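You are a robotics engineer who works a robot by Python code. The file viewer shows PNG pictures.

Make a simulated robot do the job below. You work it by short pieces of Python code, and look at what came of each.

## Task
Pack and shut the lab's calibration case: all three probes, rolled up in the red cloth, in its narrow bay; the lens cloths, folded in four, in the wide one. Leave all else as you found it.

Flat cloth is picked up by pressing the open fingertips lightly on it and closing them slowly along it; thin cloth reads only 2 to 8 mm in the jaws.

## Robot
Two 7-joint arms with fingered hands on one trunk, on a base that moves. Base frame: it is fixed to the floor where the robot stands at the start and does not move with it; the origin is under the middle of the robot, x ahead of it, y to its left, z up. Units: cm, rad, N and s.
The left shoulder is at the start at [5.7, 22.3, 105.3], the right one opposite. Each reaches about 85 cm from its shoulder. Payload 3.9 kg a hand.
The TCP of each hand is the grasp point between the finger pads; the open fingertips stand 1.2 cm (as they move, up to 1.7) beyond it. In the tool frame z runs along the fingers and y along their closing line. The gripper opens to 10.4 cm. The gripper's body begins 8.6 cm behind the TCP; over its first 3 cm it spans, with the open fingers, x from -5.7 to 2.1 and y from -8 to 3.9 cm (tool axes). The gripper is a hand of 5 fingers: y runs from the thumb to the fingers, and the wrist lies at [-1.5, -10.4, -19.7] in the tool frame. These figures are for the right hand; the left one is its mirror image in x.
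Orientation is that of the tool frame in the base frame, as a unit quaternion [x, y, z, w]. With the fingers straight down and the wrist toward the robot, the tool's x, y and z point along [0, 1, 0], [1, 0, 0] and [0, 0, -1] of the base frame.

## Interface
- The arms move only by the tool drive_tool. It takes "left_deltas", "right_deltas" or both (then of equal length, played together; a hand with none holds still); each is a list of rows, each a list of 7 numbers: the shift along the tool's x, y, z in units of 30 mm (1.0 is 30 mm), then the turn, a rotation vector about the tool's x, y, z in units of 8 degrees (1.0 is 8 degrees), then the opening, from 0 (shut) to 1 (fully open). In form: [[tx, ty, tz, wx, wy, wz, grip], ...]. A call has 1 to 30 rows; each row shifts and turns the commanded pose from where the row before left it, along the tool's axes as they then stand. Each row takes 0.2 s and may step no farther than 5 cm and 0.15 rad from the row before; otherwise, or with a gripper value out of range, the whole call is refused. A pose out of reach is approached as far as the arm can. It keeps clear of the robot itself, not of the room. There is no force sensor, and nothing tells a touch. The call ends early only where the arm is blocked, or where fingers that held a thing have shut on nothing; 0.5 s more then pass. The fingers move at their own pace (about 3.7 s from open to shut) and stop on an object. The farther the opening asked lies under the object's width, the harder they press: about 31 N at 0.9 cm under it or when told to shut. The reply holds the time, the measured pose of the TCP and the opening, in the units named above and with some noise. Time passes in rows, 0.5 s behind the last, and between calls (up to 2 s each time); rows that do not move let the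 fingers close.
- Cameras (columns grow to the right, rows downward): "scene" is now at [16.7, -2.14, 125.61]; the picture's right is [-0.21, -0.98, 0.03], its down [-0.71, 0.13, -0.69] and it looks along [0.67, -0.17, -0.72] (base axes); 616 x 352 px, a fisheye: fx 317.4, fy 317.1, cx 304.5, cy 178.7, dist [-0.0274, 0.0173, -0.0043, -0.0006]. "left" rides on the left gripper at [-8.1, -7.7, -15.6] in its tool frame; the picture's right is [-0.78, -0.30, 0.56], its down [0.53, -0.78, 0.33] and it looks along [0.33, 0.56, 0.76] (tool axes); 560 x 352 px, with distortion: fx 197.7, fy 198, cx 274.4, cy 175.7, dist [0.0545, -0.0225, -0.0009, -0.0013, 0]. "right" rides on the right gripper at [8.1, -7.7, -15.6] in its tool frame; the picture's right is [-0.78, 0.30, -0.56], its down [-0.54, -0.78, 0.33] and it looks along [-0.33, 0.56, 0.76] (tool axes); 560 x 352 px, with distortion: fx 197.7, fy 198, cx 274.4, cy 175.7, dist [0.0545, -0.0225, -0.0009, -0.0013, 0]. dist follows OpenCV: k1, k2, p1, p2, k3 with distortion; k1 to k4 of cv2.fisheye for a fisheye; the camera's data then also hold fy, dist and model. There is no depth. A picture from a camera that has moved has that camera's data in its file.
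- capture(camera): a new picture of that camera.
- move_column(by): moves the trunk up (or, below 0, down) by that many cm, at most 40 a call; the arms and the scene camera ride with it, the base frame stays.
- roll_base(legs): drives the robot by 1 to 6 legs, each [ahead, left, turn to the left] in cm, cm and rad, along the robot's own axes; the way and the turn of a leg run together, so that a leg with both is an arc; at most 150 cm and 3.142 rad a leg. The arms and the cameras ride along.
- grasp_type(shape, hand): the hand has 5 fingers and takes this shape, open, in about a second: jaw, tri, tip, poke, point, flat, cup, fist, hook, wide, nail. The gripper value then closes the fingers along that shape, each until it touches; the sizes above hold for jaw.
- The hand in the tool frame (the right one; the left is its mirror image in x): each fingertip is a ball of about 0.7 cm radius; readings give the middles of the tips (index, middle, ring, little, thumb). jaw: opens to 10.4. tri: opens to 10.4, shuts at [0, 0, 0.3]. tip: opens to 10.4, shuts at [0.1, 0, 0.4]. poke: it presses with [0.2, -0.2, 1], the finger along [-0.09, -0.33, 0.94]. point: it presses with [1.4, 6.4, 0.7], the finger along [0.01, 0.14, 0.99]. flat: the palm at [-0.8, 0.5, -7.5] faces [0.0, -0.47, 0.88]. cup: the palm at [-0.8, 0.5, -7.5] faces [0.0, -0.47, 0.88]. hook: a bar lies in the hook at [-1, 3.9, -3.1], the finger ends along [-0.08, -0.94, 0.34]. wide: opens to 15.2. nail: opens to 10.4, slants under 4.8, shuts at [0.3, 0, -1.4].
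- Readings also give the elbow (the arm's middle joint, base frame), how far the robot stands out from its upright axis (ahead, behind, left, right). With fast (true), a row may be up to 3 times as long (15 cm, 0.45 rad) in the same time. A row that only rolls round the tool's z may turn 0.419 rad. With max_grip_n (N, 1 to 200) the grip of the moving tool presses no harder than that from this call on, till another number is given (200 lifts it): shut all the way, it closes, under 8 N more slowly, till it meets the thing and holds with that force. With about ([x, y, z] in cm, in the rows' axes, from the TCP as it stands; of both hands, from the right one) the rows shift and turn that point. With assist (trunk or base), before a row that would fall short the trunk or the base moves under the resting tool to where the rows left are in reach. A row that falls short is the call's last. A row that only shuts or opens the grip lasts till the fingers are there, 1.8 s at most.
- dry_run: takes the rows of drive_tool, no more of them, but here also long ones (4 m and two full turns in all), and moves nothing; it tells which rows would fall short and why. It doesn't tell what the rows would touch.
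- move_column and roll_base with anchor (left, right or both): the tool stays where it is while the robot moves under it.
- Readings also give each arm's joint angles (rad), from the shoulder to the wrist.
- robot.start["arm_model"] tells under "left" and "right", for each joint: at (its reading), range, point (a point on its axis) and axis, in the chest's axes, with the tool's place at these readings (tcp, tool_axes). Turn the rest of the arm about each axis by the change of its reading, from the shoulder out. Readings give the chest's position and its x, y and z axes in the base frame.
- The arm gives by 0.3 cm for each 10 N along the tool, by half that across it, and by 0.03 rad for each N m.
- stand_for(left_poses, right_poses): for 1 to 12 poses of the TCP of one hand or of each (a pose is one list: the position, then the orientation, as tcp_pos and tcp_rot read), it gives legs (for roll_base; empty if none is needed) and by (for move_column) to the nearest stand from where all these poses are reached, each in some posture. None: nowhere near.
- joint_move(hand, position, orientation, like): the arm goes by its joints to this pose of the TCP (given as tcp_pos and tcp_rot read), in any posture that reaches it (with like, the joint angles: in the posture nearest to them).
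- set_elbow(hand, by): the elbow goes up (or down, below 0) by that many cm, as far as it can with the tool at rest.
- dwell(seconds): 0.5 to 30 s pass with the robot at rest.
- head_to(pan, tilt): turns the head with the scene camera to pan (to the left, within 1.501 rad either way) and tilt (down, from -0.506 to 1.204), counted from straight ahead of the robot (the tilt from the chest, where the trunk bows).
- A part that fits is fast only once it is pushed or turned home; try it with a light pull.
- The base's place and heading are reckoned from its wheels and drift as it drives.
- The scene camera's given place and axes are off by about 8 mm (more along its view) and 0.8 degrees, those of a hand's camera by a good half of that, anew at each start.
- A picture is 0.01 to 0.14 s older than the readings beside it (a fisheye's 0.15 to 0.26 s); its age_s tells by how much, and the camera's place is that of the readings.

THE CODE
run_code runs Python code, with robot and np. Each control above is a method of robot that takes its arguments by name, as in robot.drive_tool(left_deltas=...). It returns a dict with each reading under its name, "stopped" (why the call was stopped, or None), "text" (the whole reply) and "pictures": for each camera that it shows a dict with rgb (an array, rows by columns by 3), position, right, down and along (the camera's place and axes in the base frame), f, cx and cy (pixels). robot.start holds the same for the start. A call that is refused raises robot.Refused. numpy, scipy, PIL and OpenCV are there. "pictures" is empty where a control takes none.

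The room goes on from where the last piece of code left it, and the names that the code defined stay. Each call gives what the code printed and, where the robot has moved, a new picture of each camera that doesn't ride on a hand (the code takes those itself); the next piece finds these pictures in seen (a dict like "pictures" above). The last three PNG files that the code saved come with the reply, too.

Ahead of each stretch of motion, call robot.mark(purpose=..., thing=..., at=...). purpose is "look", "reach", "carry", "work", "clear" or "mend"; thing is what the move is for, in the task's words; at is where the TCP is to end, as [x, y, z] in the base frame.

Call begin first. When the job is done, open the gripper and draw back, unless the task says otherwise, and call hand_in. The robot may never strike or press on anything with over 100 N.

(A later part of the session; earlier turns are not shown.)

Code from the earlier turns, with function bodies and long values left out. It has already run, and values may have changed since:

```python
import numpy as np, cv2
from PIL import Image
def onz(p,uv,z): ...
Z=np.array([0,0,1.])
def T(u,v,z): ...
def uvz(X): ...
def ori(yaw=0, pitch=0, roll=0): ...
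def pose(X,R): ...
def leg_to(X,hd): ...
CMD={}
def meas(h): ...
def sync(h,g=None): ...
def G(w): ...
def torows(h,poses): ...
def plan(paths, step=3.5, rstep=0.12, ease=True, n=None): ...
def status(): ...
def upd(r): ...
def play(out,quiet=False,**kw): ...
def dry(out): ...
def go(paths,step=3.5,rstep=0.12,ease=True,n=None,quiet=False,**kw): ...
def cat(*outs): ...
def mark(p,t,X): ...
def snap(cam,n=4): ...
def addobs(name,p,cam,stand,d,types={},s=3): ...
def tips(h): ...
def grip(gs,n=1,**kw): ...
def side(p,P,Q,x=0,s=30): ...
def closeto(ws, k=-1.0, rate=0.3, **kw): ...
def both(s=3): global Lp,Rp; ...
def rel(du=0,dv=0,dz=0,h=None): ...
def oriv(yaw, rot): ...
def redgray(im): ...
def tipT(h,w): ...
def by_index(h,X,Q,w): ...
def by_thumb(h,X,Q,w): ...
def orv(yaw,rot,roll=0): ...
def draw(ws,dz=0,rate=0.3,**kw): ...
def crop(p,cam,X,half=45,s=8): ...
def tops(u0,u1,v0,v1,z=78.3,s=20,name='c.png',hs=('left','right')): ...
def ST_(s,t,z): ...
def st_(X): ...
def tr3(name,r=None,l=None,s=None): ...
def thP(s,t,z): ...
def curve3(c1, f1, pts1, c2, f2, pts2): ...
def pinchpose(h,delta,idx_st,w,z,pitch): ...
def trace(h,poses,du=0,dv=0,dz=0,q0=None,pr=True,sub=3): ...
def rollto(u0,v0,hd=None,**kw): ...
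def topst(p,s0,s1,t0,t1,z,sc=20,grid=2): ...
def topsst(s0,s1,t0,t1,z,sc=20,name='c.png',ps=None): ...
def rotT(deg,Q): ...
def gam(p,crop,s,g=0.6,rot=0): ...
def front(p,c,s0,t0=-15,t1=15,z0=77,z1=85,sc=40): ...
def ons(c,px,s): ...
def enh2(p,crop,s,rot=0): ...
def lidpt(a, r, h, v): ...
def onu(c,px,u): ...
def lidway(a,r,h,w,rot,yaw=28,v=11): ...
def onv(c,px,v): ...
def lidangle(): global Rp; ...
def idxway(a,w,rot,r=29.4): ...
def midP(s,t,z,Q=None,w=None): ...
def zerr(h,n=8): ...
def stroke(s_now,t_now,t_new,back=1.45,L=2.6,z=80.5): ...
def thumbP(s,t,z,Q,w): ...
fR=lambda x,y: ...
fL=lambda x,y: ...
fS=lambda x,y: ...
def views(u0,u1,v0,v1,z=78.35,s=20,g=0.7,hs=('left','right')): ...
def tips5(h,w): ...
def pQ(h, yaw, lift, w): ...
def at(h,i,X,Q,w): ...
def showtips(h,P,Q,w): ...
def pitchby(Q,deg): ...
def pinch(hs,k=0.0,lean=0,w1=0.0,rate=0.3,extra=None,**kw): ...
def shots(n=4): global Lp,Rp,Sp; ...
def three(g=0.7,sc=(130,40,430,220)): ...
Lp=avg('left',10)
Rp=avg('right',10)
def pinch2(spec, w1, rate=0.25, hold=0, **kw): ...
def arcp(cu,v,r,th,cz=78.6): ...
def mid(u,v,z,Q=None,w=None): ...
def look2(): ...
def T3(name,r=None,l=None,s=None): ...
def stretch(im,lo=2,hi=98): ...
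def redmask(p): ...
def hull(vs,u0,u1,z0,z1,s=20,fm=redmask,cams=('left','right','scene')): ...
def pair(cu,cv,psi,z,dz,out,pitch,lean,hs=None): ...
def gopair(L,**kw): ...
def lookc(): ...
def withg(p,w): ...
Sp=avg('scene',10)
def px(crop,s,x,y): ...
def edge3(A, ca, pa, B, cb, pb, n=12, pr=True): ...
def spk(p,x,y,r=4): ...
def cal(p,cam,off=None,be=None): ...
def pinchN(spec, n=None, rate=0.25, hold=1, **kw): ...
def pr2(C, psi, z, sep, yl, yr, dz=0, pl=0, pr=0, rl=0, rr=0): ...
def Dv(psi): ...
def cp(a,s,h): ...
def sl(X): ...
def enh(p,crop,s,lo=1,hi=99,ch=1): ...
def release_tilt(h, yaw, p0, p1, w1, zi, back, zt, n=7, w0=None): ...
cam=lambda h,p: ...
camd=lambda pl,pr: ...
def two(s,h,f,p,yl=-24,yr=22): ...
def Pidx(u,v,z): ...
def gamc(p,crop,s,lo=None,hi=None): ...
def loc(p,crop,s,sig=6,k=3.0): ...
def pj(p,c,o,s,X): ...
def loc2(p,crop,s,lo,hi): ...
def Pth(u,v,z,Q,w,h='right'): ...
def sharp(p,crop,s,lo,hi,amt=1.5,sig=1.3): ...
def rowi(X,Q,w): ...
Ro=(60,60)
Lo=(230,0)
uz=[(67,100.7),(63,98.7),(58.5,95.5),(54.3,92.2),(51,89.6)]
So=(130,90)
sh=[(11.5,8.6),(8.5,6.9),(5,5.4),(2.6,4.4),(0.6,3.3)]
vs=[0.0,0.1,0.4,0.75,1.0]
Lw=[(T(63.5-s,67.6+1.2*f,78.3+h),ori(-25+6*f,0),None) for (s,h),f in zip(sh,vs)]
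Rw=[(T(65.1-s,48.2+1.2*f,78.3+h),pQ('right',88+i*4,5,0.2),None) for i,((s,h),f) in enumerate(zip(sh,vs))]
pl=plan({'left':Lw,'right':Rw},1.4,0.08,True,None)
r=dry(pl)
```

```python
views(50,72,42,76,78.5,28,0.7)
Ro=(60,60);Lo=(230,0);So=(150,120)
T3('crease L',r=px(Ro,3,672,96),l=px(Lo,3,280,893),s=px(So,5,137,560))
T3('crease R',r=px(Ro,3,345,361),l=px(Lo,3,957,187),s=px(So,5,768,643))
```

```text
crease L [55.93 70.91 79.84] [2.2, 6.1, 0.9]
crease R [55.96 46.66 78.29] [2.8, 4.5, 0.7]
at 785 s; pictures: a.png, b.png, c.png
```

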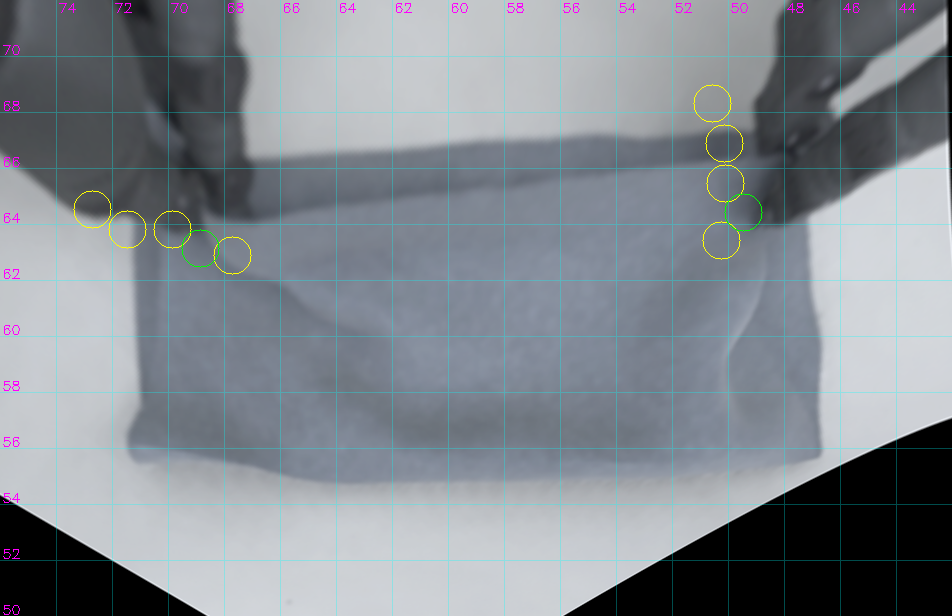

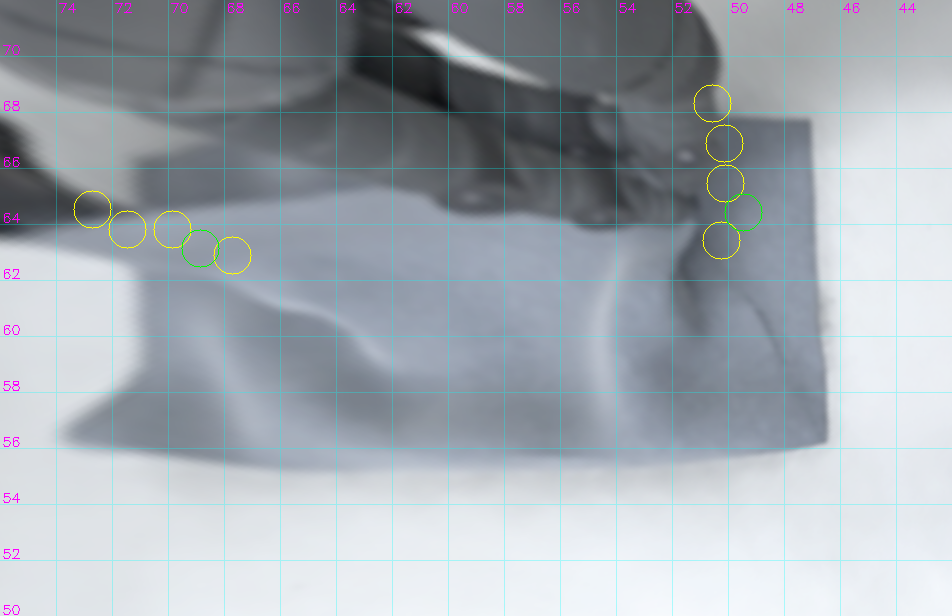

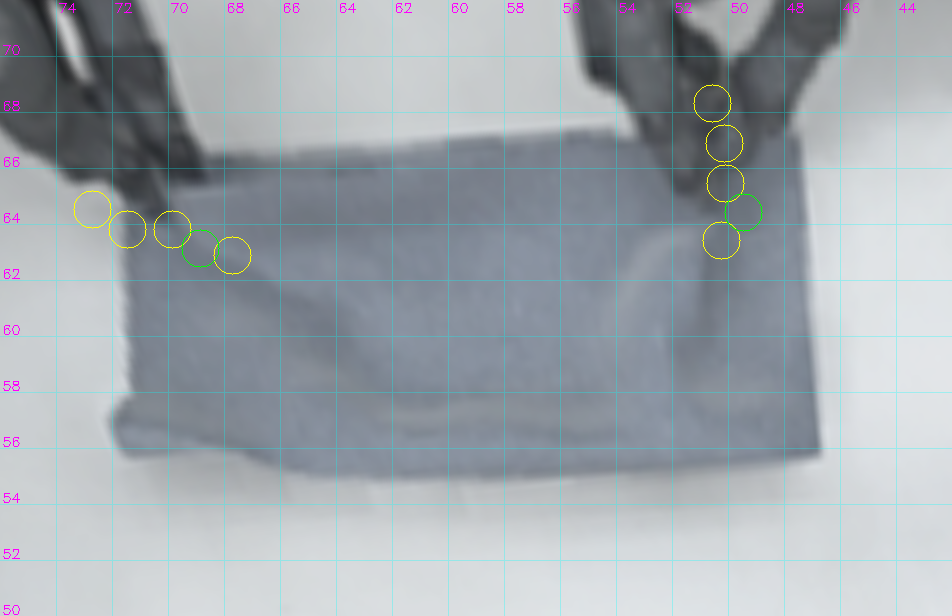

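```python
Lw=[(T(64.6,69.1,80.4),ori(12,-20),None)]
Rw=[(T(66.1,49.1,80.2),ori(108,10,-8),None)]
print(camd(Lw[0],Rw[0]))
pl=plan({'left':Lw,'right':Rw},1.0,0.1,True,None); print(len(pl['left']))
r=dry(pl)
if 'every row' in r['text']:
    play(pl)
    shots(8)
    views(50,72,42,76,78.5,28,0.7)
```

```text
25.3
8
DRY 8 every row is in reach
left fingertips at the last pose, as now bent (base frame): [[87.4, 35.0, 79.9], [88.0, 37.2, 79.6], [88.1, 38.9, 80.3], [89.0, 40.1, 81.4], [87.7, 36.2, 80.2]]
right fingertips at the last pose, as now bent (base frame): [[79.8, 18.5, 79.8], [81.5, 17.6, 80.3], [83.0, 17.1, 80.6], [84.3, 16.9, 82.0], [80.5, 17.4, 80.3]]
left at [64.59 69.07 80.34] err [-0.01 -0.03 -0.06] rot [-0.1 -0.4 -0.1] w 0.0 q [ 2.06  0.81 -2.15  1.58  1.54 -1.06  0.98] elb [ 37.  86. 112.]
right at [65.99 49.06 80.2 ] err [-0.11 -0.04  0.  ] rot [ 0.   0.1 -0.2] w 0.07 q [ 1.43  0.16 -1.21  1.    1.85 -1.19 -1.25] elb [46. 16. 96.]
chest [ 10.72  41.14 105.97] clock 786.9
at 787 s; pictures: scene, a.png, b.png, c.png
```

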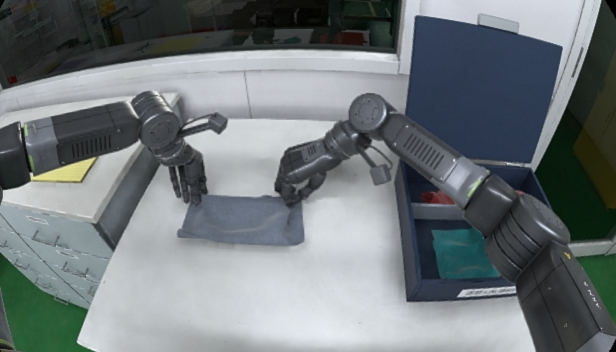

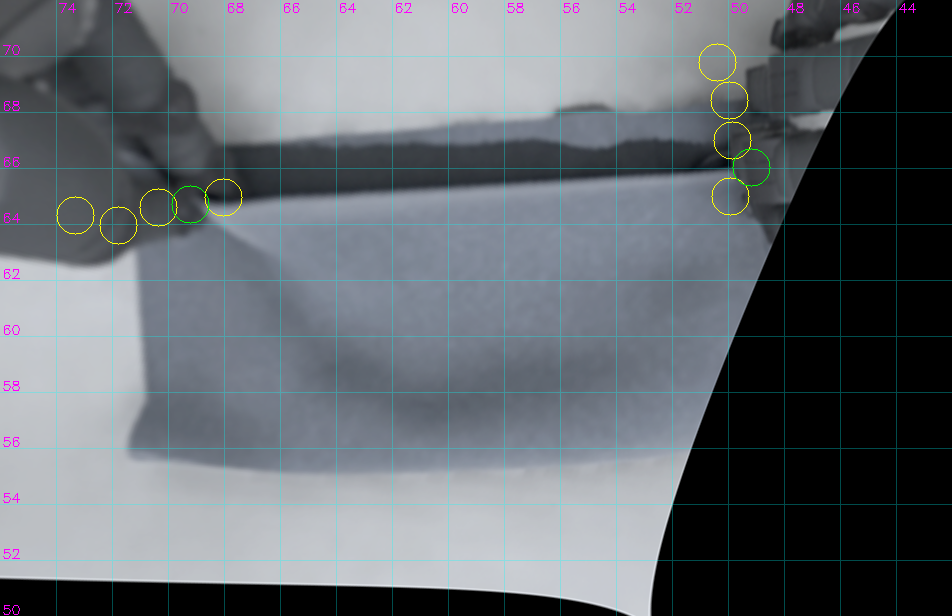

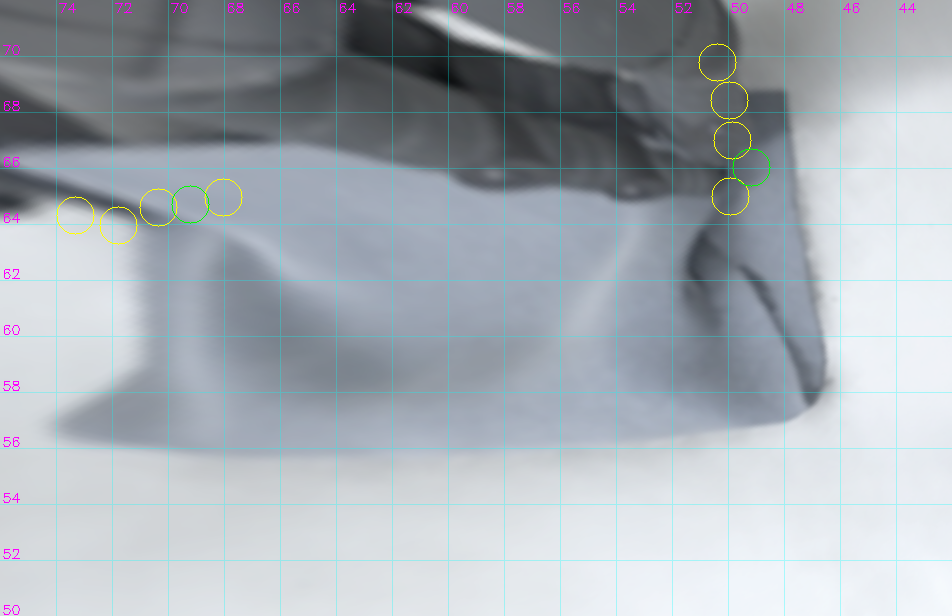

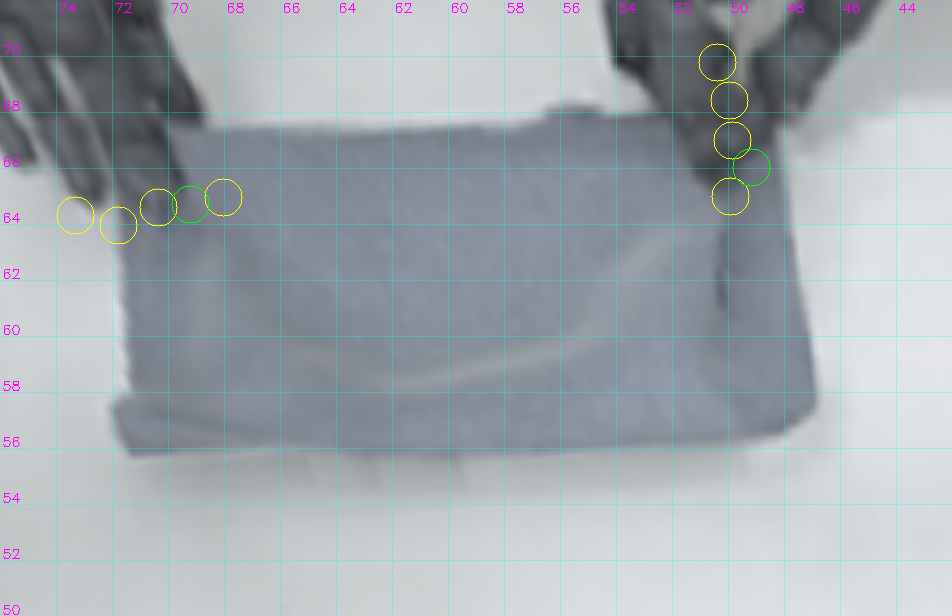

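```python
PL,QL,_=CMD['left']; PR,QR,_=CMD['right']
Xt=PL+QL@tips5('left',0.0)[4]; Xi=PR+QR@tips5('right',0.1)[0]
print(uvz(Xt).round(2),uvz(Xi).round(2))
L=[];R=[];n=8
dl=T(np.cos(np.radians(25)),np.sin(np.radians(25)),0); dr=T(0.5,-0.85,0)
for i in range(1,n+1):
    f=i/n; w=0.3+3.7*f
    Q=ori(12+8*f,-20+20*f); X=Xt+Z*(79.55-Xt[2])*f+dl*0.5*f; L.append((at('left',4,X,Q,w),Q,G(w)))
    Q=ori(108,10-8*f,-8); X=Xi+Z*(79.5-Xi[2])*f+dr*0.6*f; R.append((at('right',0,X,Q,w),Q,G(w)))
for dz in(0.6,1.8,3.4,5):
    L.append((L[n-1][0]+Z*dz+dl*0.25*dz,L[n-1][1],G(4.0))); R.append((R[n-1][0]+Z*dz+dr*0.1*dz,R[n-1][1],G(4.0)))
for h,rows in(('left',L),('right',R)):
    for p,Q,g in rows[:n:2]+[rows[n-1]]: showtips(h,p,Q,g*10.4)
r=dry({'left':L,'right':R})
if 'every row' in r['text']:
    mark('clear','grey lens cloth, first fold',R[-1][0])
    play({'left':L,'right':R})
    shots(8)
    views(50,72,42,76,78.5,28,0.7,hs=())
```

```text
[63.79 68.93 80.4 ] [65.33 49.72 79.86]
left [65.01 69.22 80.21] [[66.0, 68.8, 79.5], [65.7, 70.5, 79.5], [65.4, 72.1, 79.8], [65.7, 73.7, 80.9], [63.8, 69.0, 80.3]]
left [65.55 69.43 80.01] [[67.1, 69.2, 79.3], [66.7, 70.9, 79.3], [66.3, 72.5, 79.6], [66.5, 74.0, 80.8], [64.0, 69.0, 80.1]]
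left [66.09 69.68 79.88] [[68.1, 69.7, 79.2], [67.6, 71.3, 79.2], [67.2, 72.9, 79.6], [67.2, 74.4, 80.8], [64.1, 69.1, 79.9]]
left [66.61 69.95 79.83] [[69.1, 70.2, 79.3], [68.6, 71.8, 79.3], [68.1, 73.4, 79.7], [67.9, 74.8, 80.9], [64.2, 69.1, 79.7]]
left [66.85 70.09 79.83] [[69.6, 70.4, 79.4], [69.0, 72.1, 79.4], [68.5, 73.6, 79.8], [68.2, 75.1, 81.0], [64.2, 69.1, 79.6]]
right [66.24 48.73 80.12] [[65.4, 49.7, 79.8], [67.0, 50.2, 80.0], [68.5, 50.6, 80.6], [69.7, 51.0, 82.1], [66.6, 47.7, 79.7]]
right [66.45 48.18 80.01] [[65.4, 49.5, 79.7], [67.1, 50.0, 80.0], [68.6, 50.5, 80.5], [69.7, 50.9, 82.0], [67.0, 46.7, 79.5]]
right [66.66 47.62 79.94] [[65.5, 49.4, 79.6], [67.1, 49.9, 79.9], [68.6, 50.4, 80.4], [69.8, 50.9, 81.9], [67.3, 45.7, 79.5]]
right [66.88 47.07 79.89] [[65.6, 49.3, 79.5], [67.2, 49.8, 79.8], [68.7, 50.3, 80.4], [69.8, 50.8, 81.8], [67.7, 44.7, 79.5]]
right [66.99 46.79 79.89] [[65.6, 49.2, 79.5], [67.2, 49.7, 79.7], [68.7, 50.2, 80.3], [69.9, 50.8, 81.8], [67.9, 44.2, 79.5]]
DRY 12 every row is in reach
left fingertips at the last pose, as now bent (base frame): [[91.4, 35.0, 84.4], [91.8, 37.3, 84.2], [91.4, 38.9, 84.8], [91.7, 40.3, 86.0], [91.4, 36.2, 84.7]]
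right fingertips at the last pose, as now bent (base frame): [[79.7, 15.5, 84.3], [81.4, 14.7, 84.9], [82.9, 14.2, 85.3], [84.3, 14.2, 86.7], [80.4, 14.4, 84.9]]
left at [67.99 70.63 84.79] err [ 0.01  0.01 -0.04] rot [-0.1  0.2  0. ] w 3.82 q [ 2.11  0.87 -2.11  1.75  1.11 -1.09  1.39] elb [ 35.  87. 113.]
right at [67.17 46.3  84.95] err [-0.07 -0.06  0.06] rot [-0.   0.3 -0.1] w 3.81 q [ 1.57  0.17 -1.26  1.01  1.84 -1.3  -1.17] elb [ 47.  15. 101.]
chest [ 10.71  41.12 105.91] clock 789.7
at 790 s; pictures: scene, a.png, b.png, c.png
```

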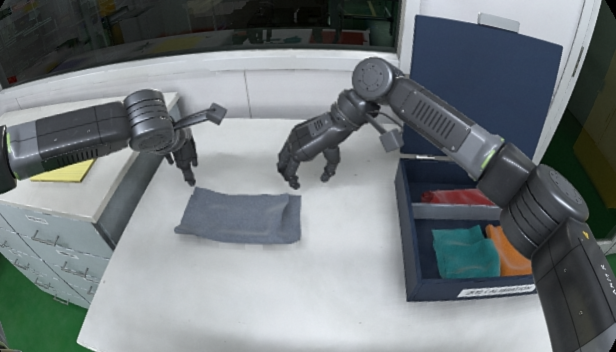

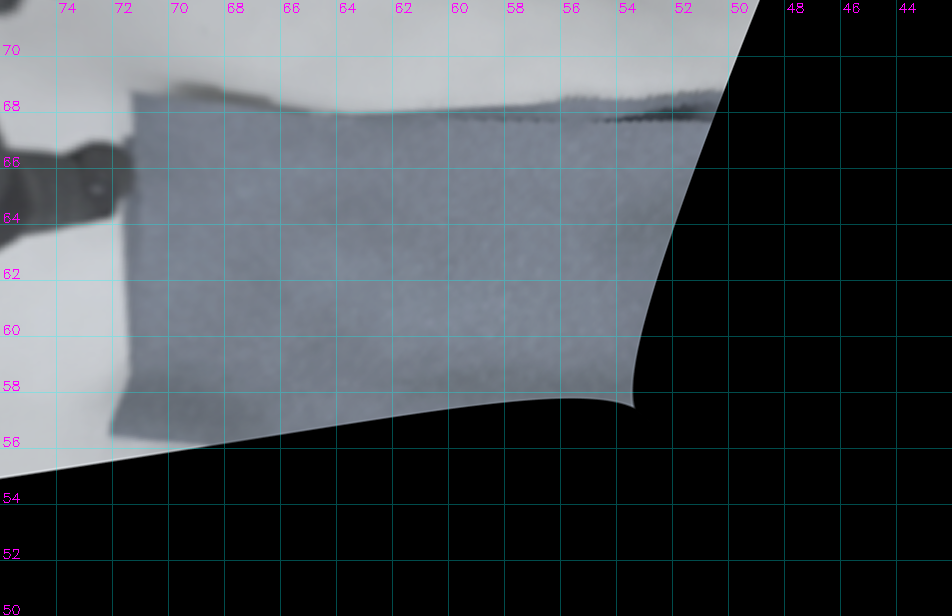

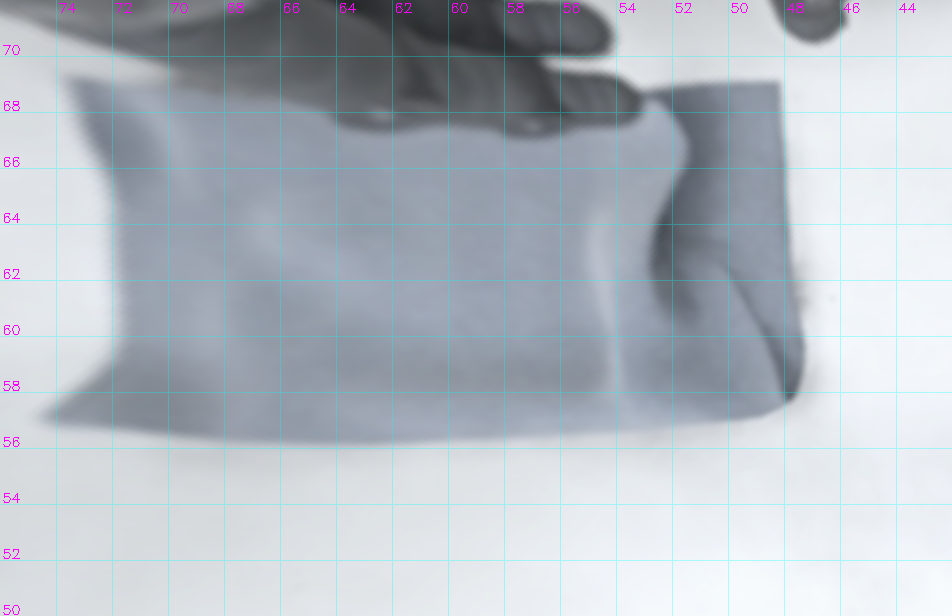

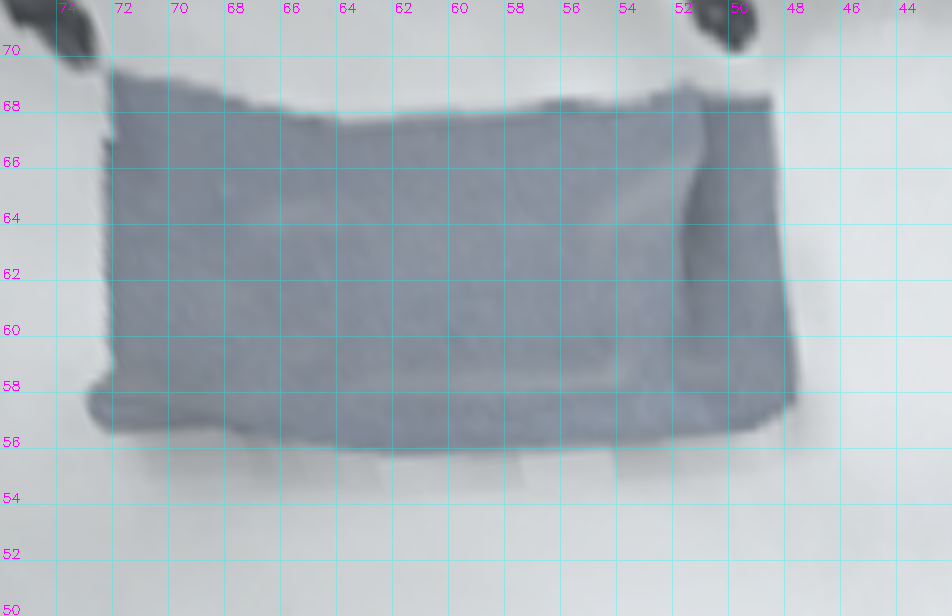

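```python
shots(12)
Image.fromarray(gamc(Rp,(140,110,320,260),6,40,190)).save('b.png')
Image.fromarray(gamc(Sp,(245,175,320,255),12,40,190)).save('c.png')
Image.fromarray(gam(Lp,(330,0,560,200),4,0.7)).save('a.png')
```

```text
at 790 s; pictures: b.png, c.png, a.png
```

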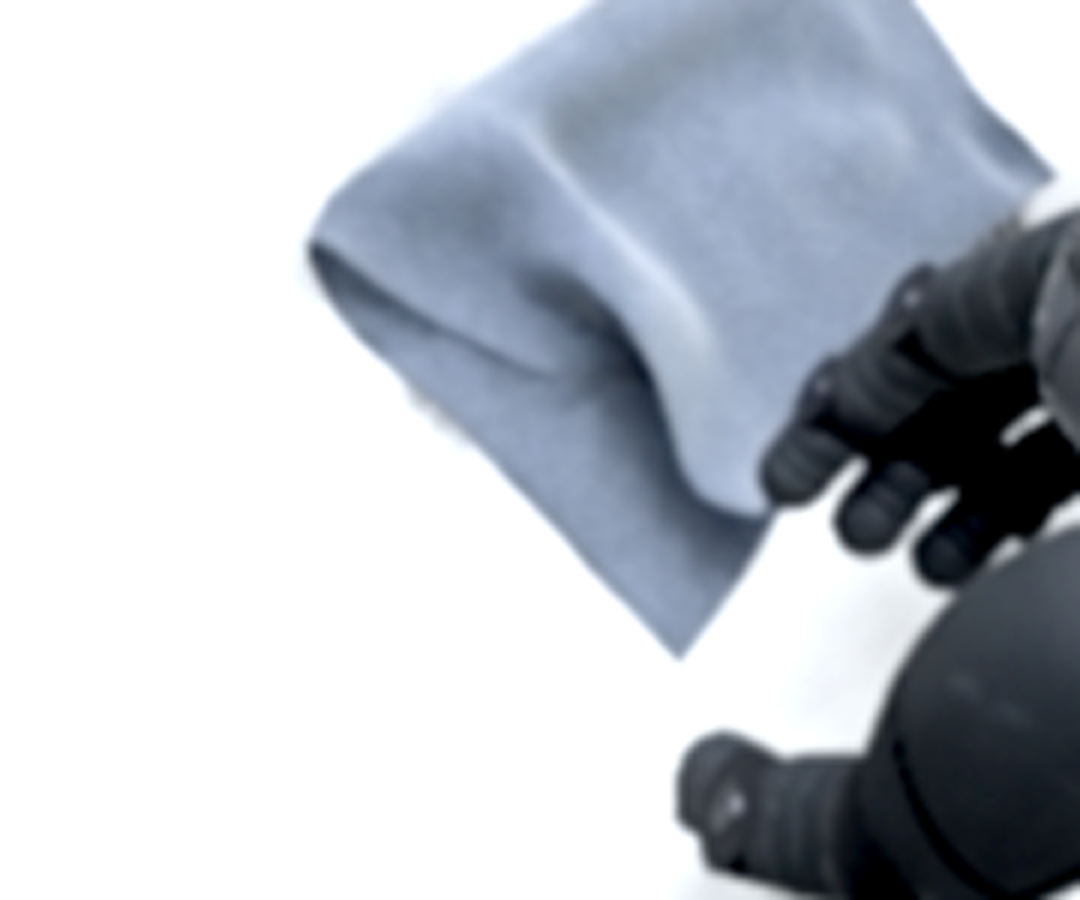

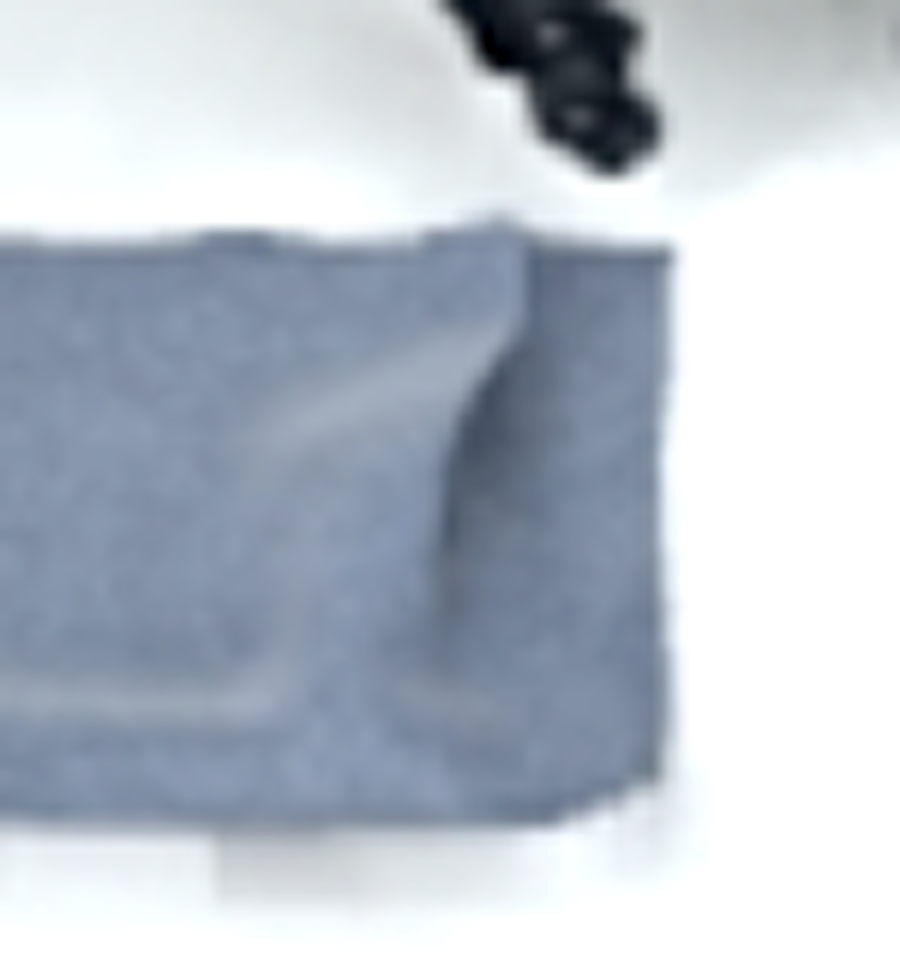

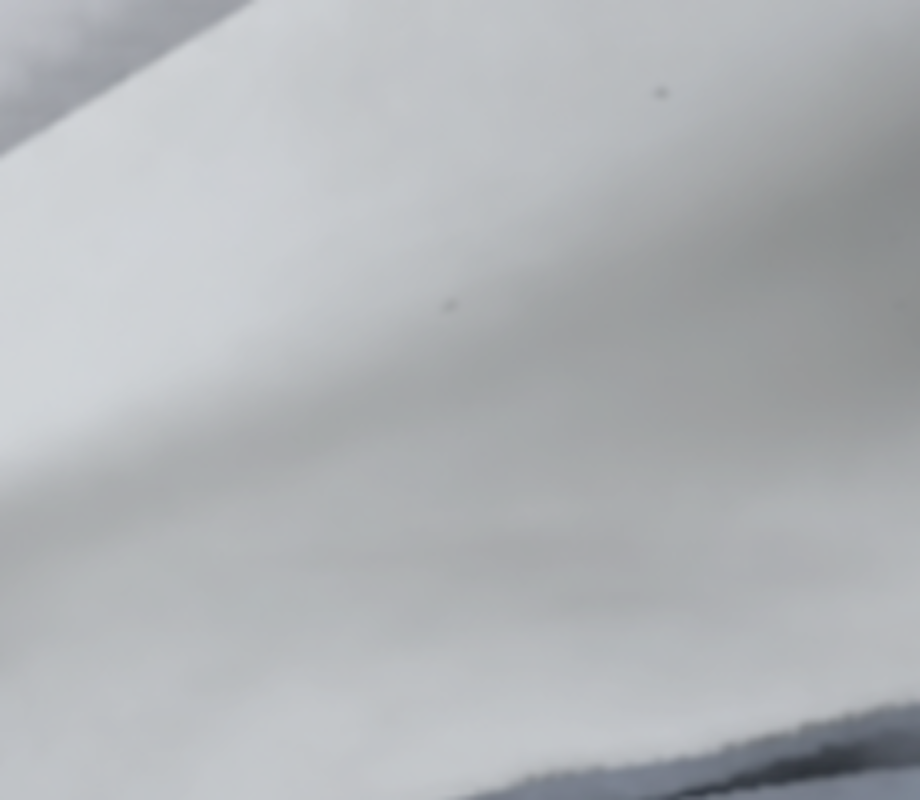

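```python
w0=4.6
Q=pQ('right',92,2,w0)
Pg=Pth(61.4,50.35,78.7,Q,w0); showtips('right',Pg,Q,w0)
Lw=[(T(66,75,89),ori(-5,0),G(5)),(T(62,77,92),ori(-35,0),G(6))]
Rw=[(T(65,48,85),pQ('right',102,5,w0),G(w0)),(Pg+Z*3.0,Q,G(w0))]
pl=plan({'left':Lw,'right':Rw},2.5,0.12,True,None); print(len(pl['left']),min(camd(a,b) for a,b in zip(pl['left'],pl['right'])))
r=dry(pl)
if 'every row' in r['text']:
    mark('mend','grey lens cloth, tucked corner',Pg)
    play(pl)
    shots(8)
    Image.fromarray(gamc(Rp,(150,110,350,300),5,30,190)).save('b.png')
    Image.fromarray(gamc(Lp,(280,60,480,260),5,30,190)).save('a.png')
    Image.fromarray(gamc(Sp,(170,150,330,260),6,30,190)).save('c.png')
```

```text
right [61.28 53.42 79.05] [[60.6, 56.4, 78.7], [62.3, 56.5, 78.8], [63.9, 56.6, 79.2], [65.3, 56.8, 80.5], [61.4, 50.4, 78.7]]
10 26.1
DRY 10 every row is in reach
left fingertips at the last pose, as now bent (base frame): [[89.2, 41.8, 91.5], [90.7, 42.6, 91.5], [92.2, 43.4, 91.9], [93.6, 44.0, 93.1], [87.0, 46.8, 91.6]]
right fingertips at the last pose, as now bent (base frame): [[78.3, 25.9, 81.7], [79.8, 25.3, 81.8], [81.3, 24.8, 82.2], [82.8, 24.2, 83.5], [76.7, 20.6, 81.7]]
left at [62.01 77.04 91.99] err [ 0.01  0.04 -0.01] rot [ 0.1 -0.3 -0.2] w 5.97 q [ 2.23  1.24 -1.99  1.67  1.88 -0.97 -0.27] elb [ 25.  94. 110.]
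right at [61.12 53.39 82.06] err [-0.16 -0.03  0.01] rot [-0.   0.2 -0.1] w 4.45 q [ 1.53  0.14 -1.37  1.26  1.64 -1.08 -0.58] elb [47. 16. 99.]
chest [ 10.68  41.22 105.87] clock 792.2
at 792 s; pictures: scene, b.png, a.png, c.png
```

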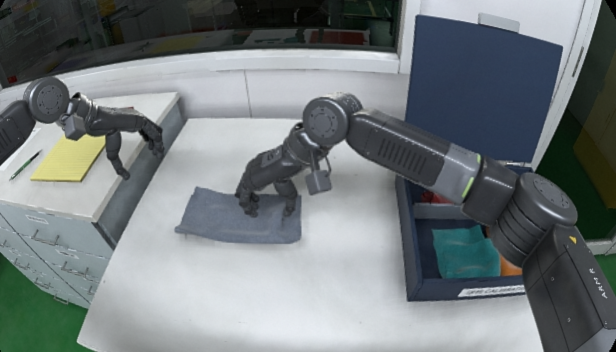

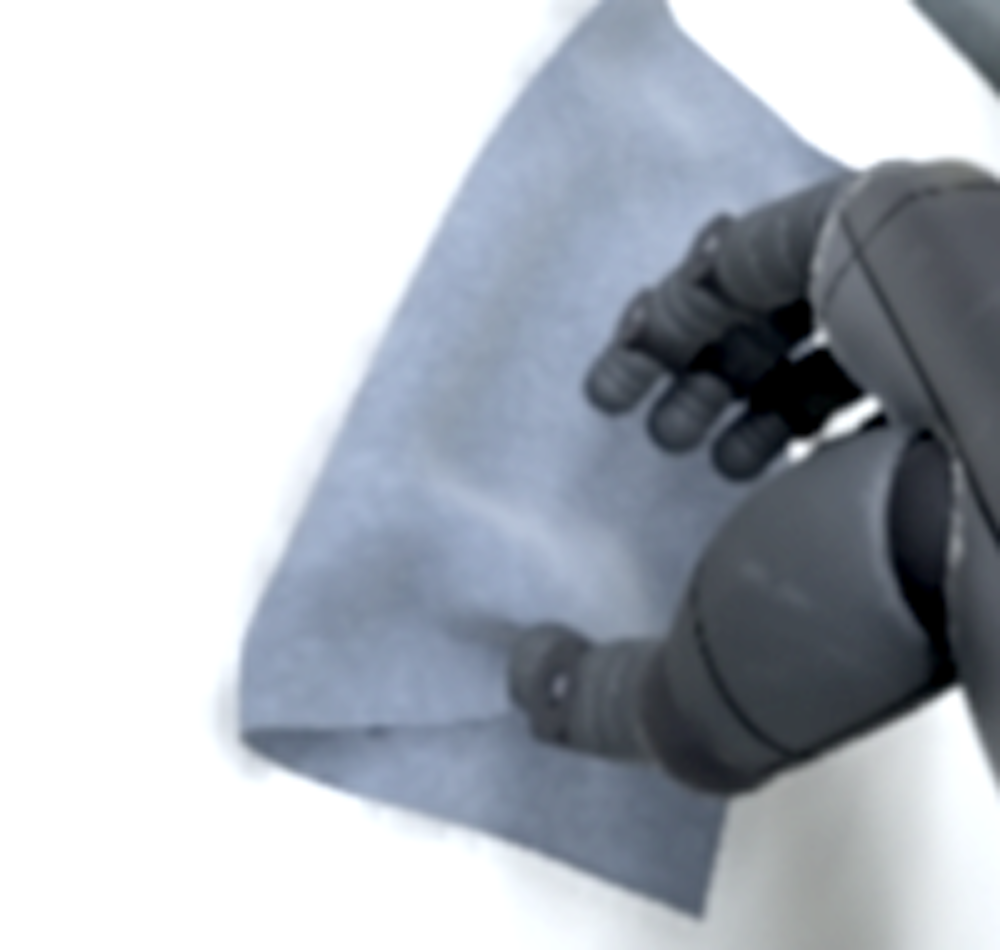

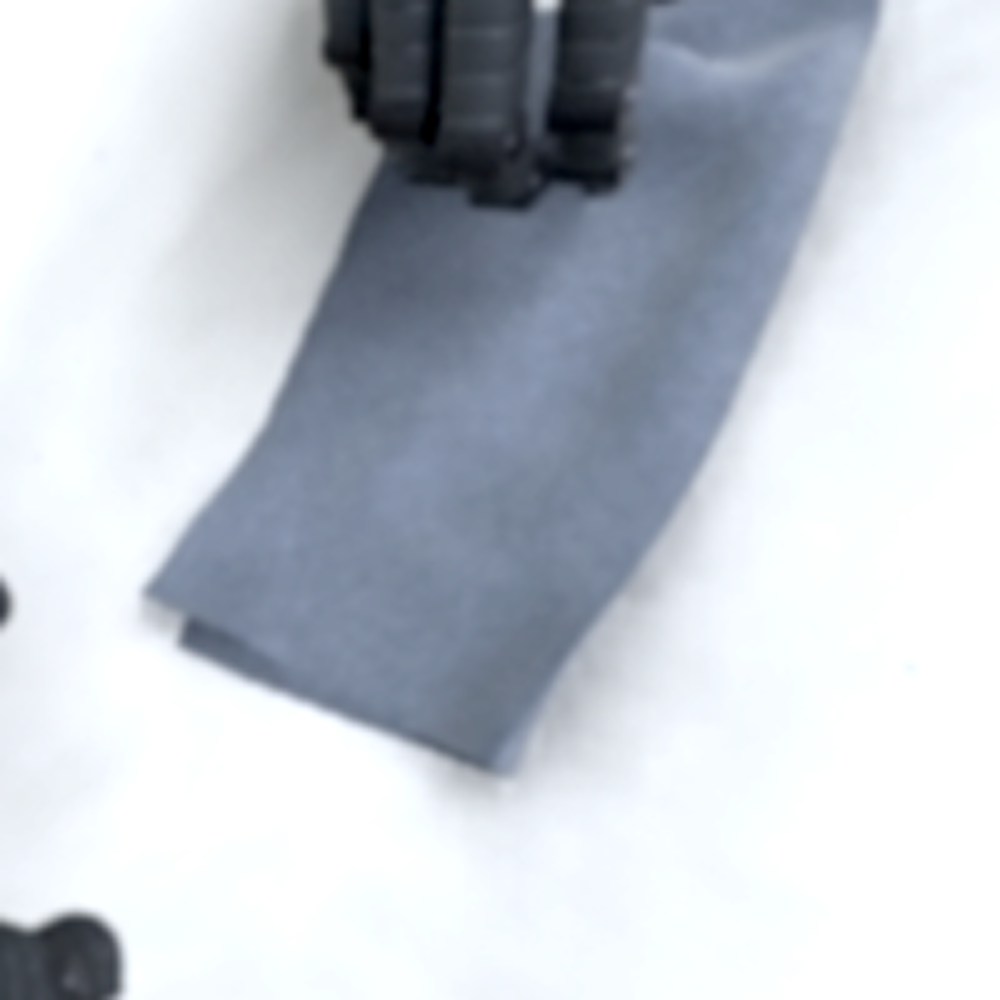

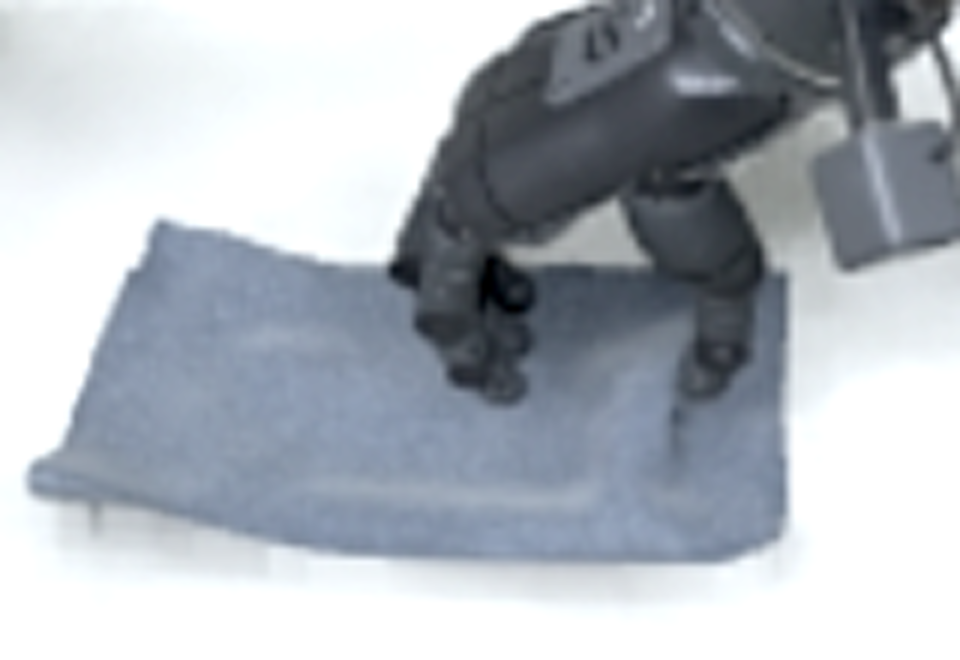

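```python
for q in[(242,735),(310,730),(380,728),(450,722),(510,717),(703,918),(470,625)]:
    print(q,[uvz(onz(cal(Rp,'right'),px((150,110),5,*q),z)).round(1).tolist() for z in(78.5,79.0)])
print(uvz(tips('right')).round(2).tolist())
```

```text
(242, 735) [[57.8, 47.5, 78.5], [57.7, 47.5, 79.0]]
(310, 730) [[58.9, 48.1, 78.5], [58.8, 48.0, 79.0]]
(380, 728) [[60.2, 48.7, 78.5], [60.0, 48.5, 79.0]]
(450, 722) [[61.5, 49.3, 78.5], [61.3, 49.2, 79.0]]
(510, 717) [[62.7, 50.0, 78.5], [62.5, 49.9, 79.0]]
(703, 918) [[69.0, 48.3, 78.5], [68.6, 48.2, 79.0]]
(470, 625) [[61.1, 51.2, 78.5], [60.8, 51.1, 79.0]]
[[60.47, 56.31, 81.7], [62.15, 56.39, 81.73], [63.7, 56.43, 82.2], [65.27, 56.65, 83.45], [61.27, 50.41, 81.68]]
at 792 s; pictures: none, as the robot has not moved
```

```python
Pg=Pth(61.8,50.45,78.68,Q,w0)
Xi=Pg+Q@tips5('right',w0)[0]
rows=[(Pg+Z*dz,Q,G(w0)) for dz in(2.0,1.0,0.3,0,0)]
for i in range(1,8):
    f=i/7; w=w0+2.8*f; Qi=pQ('right',92+3*f,2,w); rows.append((at('right',0,Xi,Qi,w),Qi,G(w)))
rows.append(rows[-1])
play({'right':rows})
shots(8)
Image.fromarray(gamc(Rp,(150,130,350,330),5,30,190)).save('b.png')
Image.fromarray(gamc(Sp,(230,160,330,260),9,30,190)).save('c.png')
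```

```text
left at [62.01 77.01 91.97] err [ 0.01  0.01 -0.03] rot [ 0.1 -0.3 -0.1] w 5.97 q [ 2.23  1.24 -2.    1.67  1.88 -0.97 -0.27] elb [ 25.  94. 111.]
right at [61.83 52.1  79.31] err [-0.13 -0.07  0.28] rot [-0.4  0.2  0. ] w 7.4 q [ 1.49  0.14 -1.38  1.2   1.68 -1.08 -0.72] elb [46. 16. 98.]
chest [ 10.56  41.19 106.  ] clock 795.3
at 796 s; pictures: scene, b.png, c.png
```

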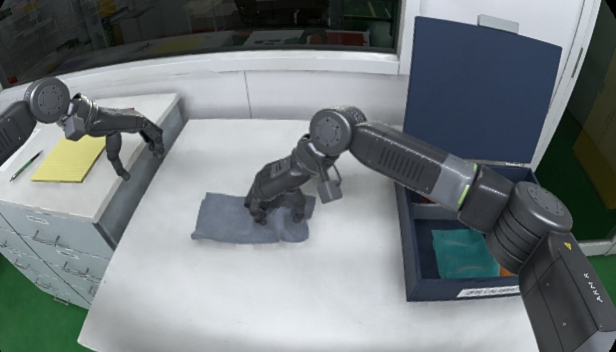

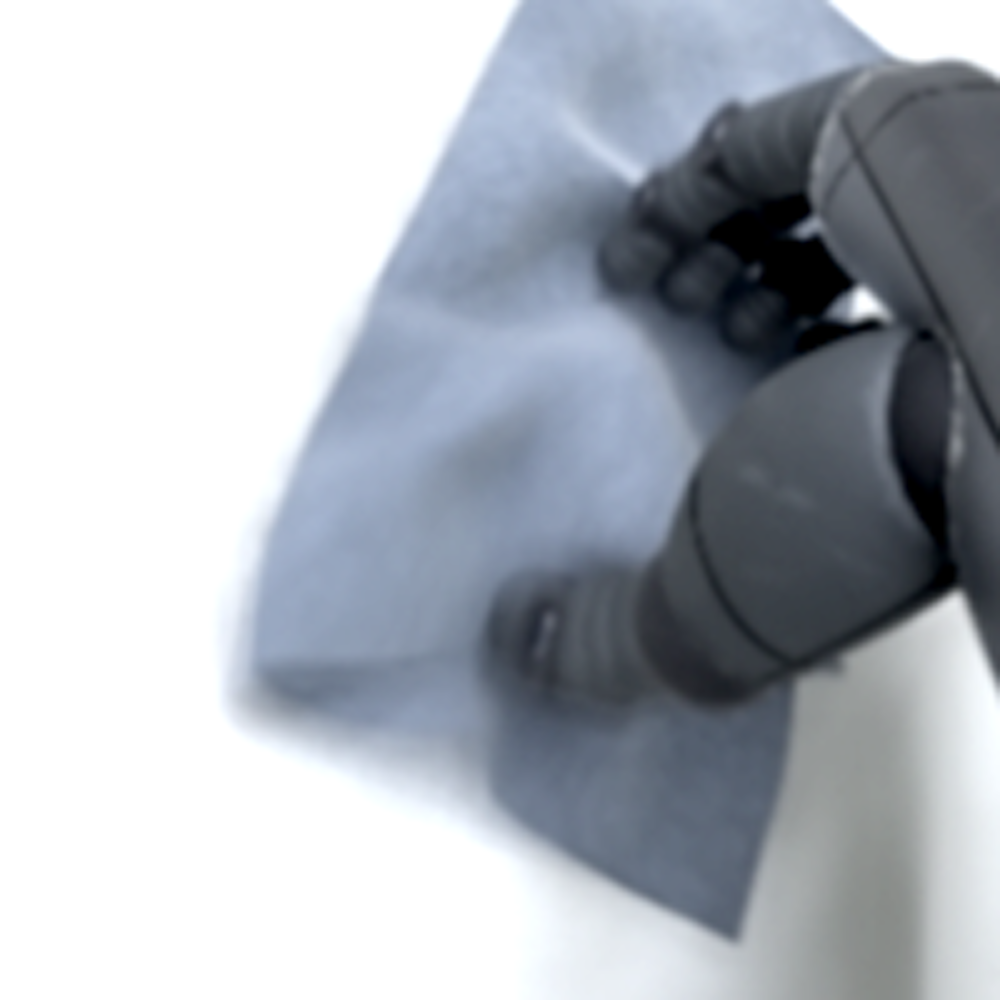

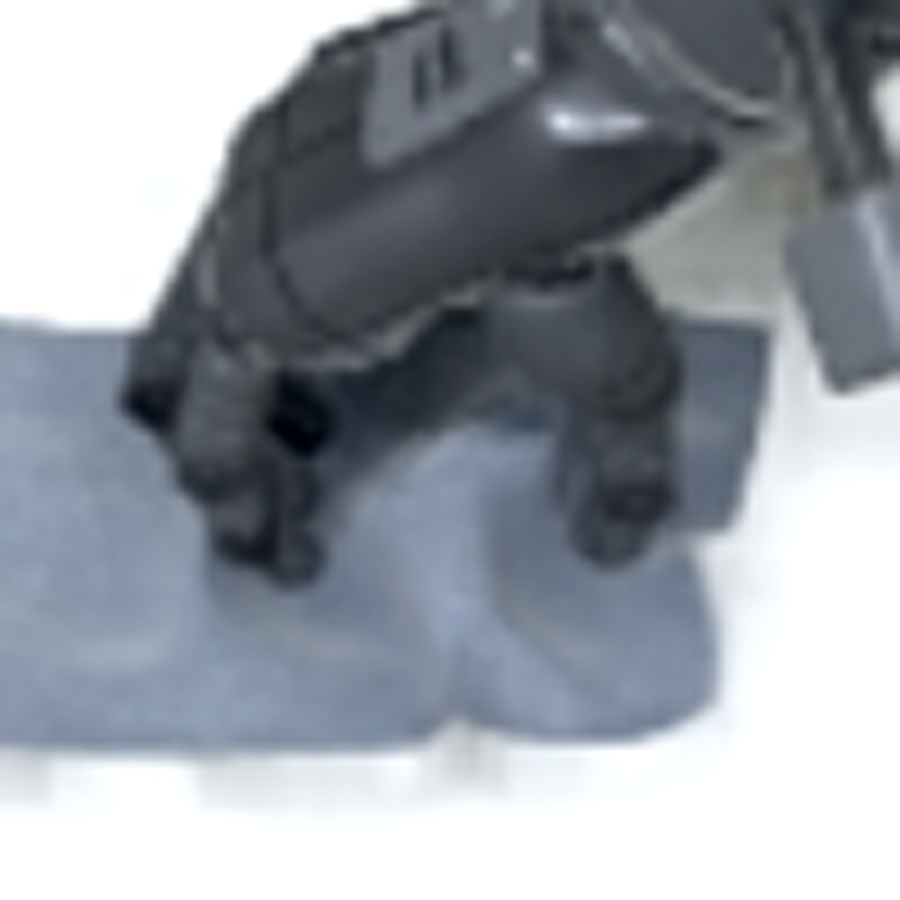

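```python
print(uvz(tips('right')).round(2).tolist())
shots(8)
Image.fromarray(gamc(Rp,(150,130,350,330),5,30,190)).save('b.png')
Image.fromarray(gamc(Sp,(180,160,330,260),7,30,190)).save('c.png')
Image.fromarray(gamc(Lp,(300,20,500,240),5,30,190)).save('a.png')
```

```text
[[60.91, 56.05, 78.96], [62.58, 56.36, 78.93], [64.27, 56.26, 79.41], [65.6, 56.21, 80.52], [62.22, 47.43, 79.02]]
at 797 s; pictures: b.png, c.png, a.png
```

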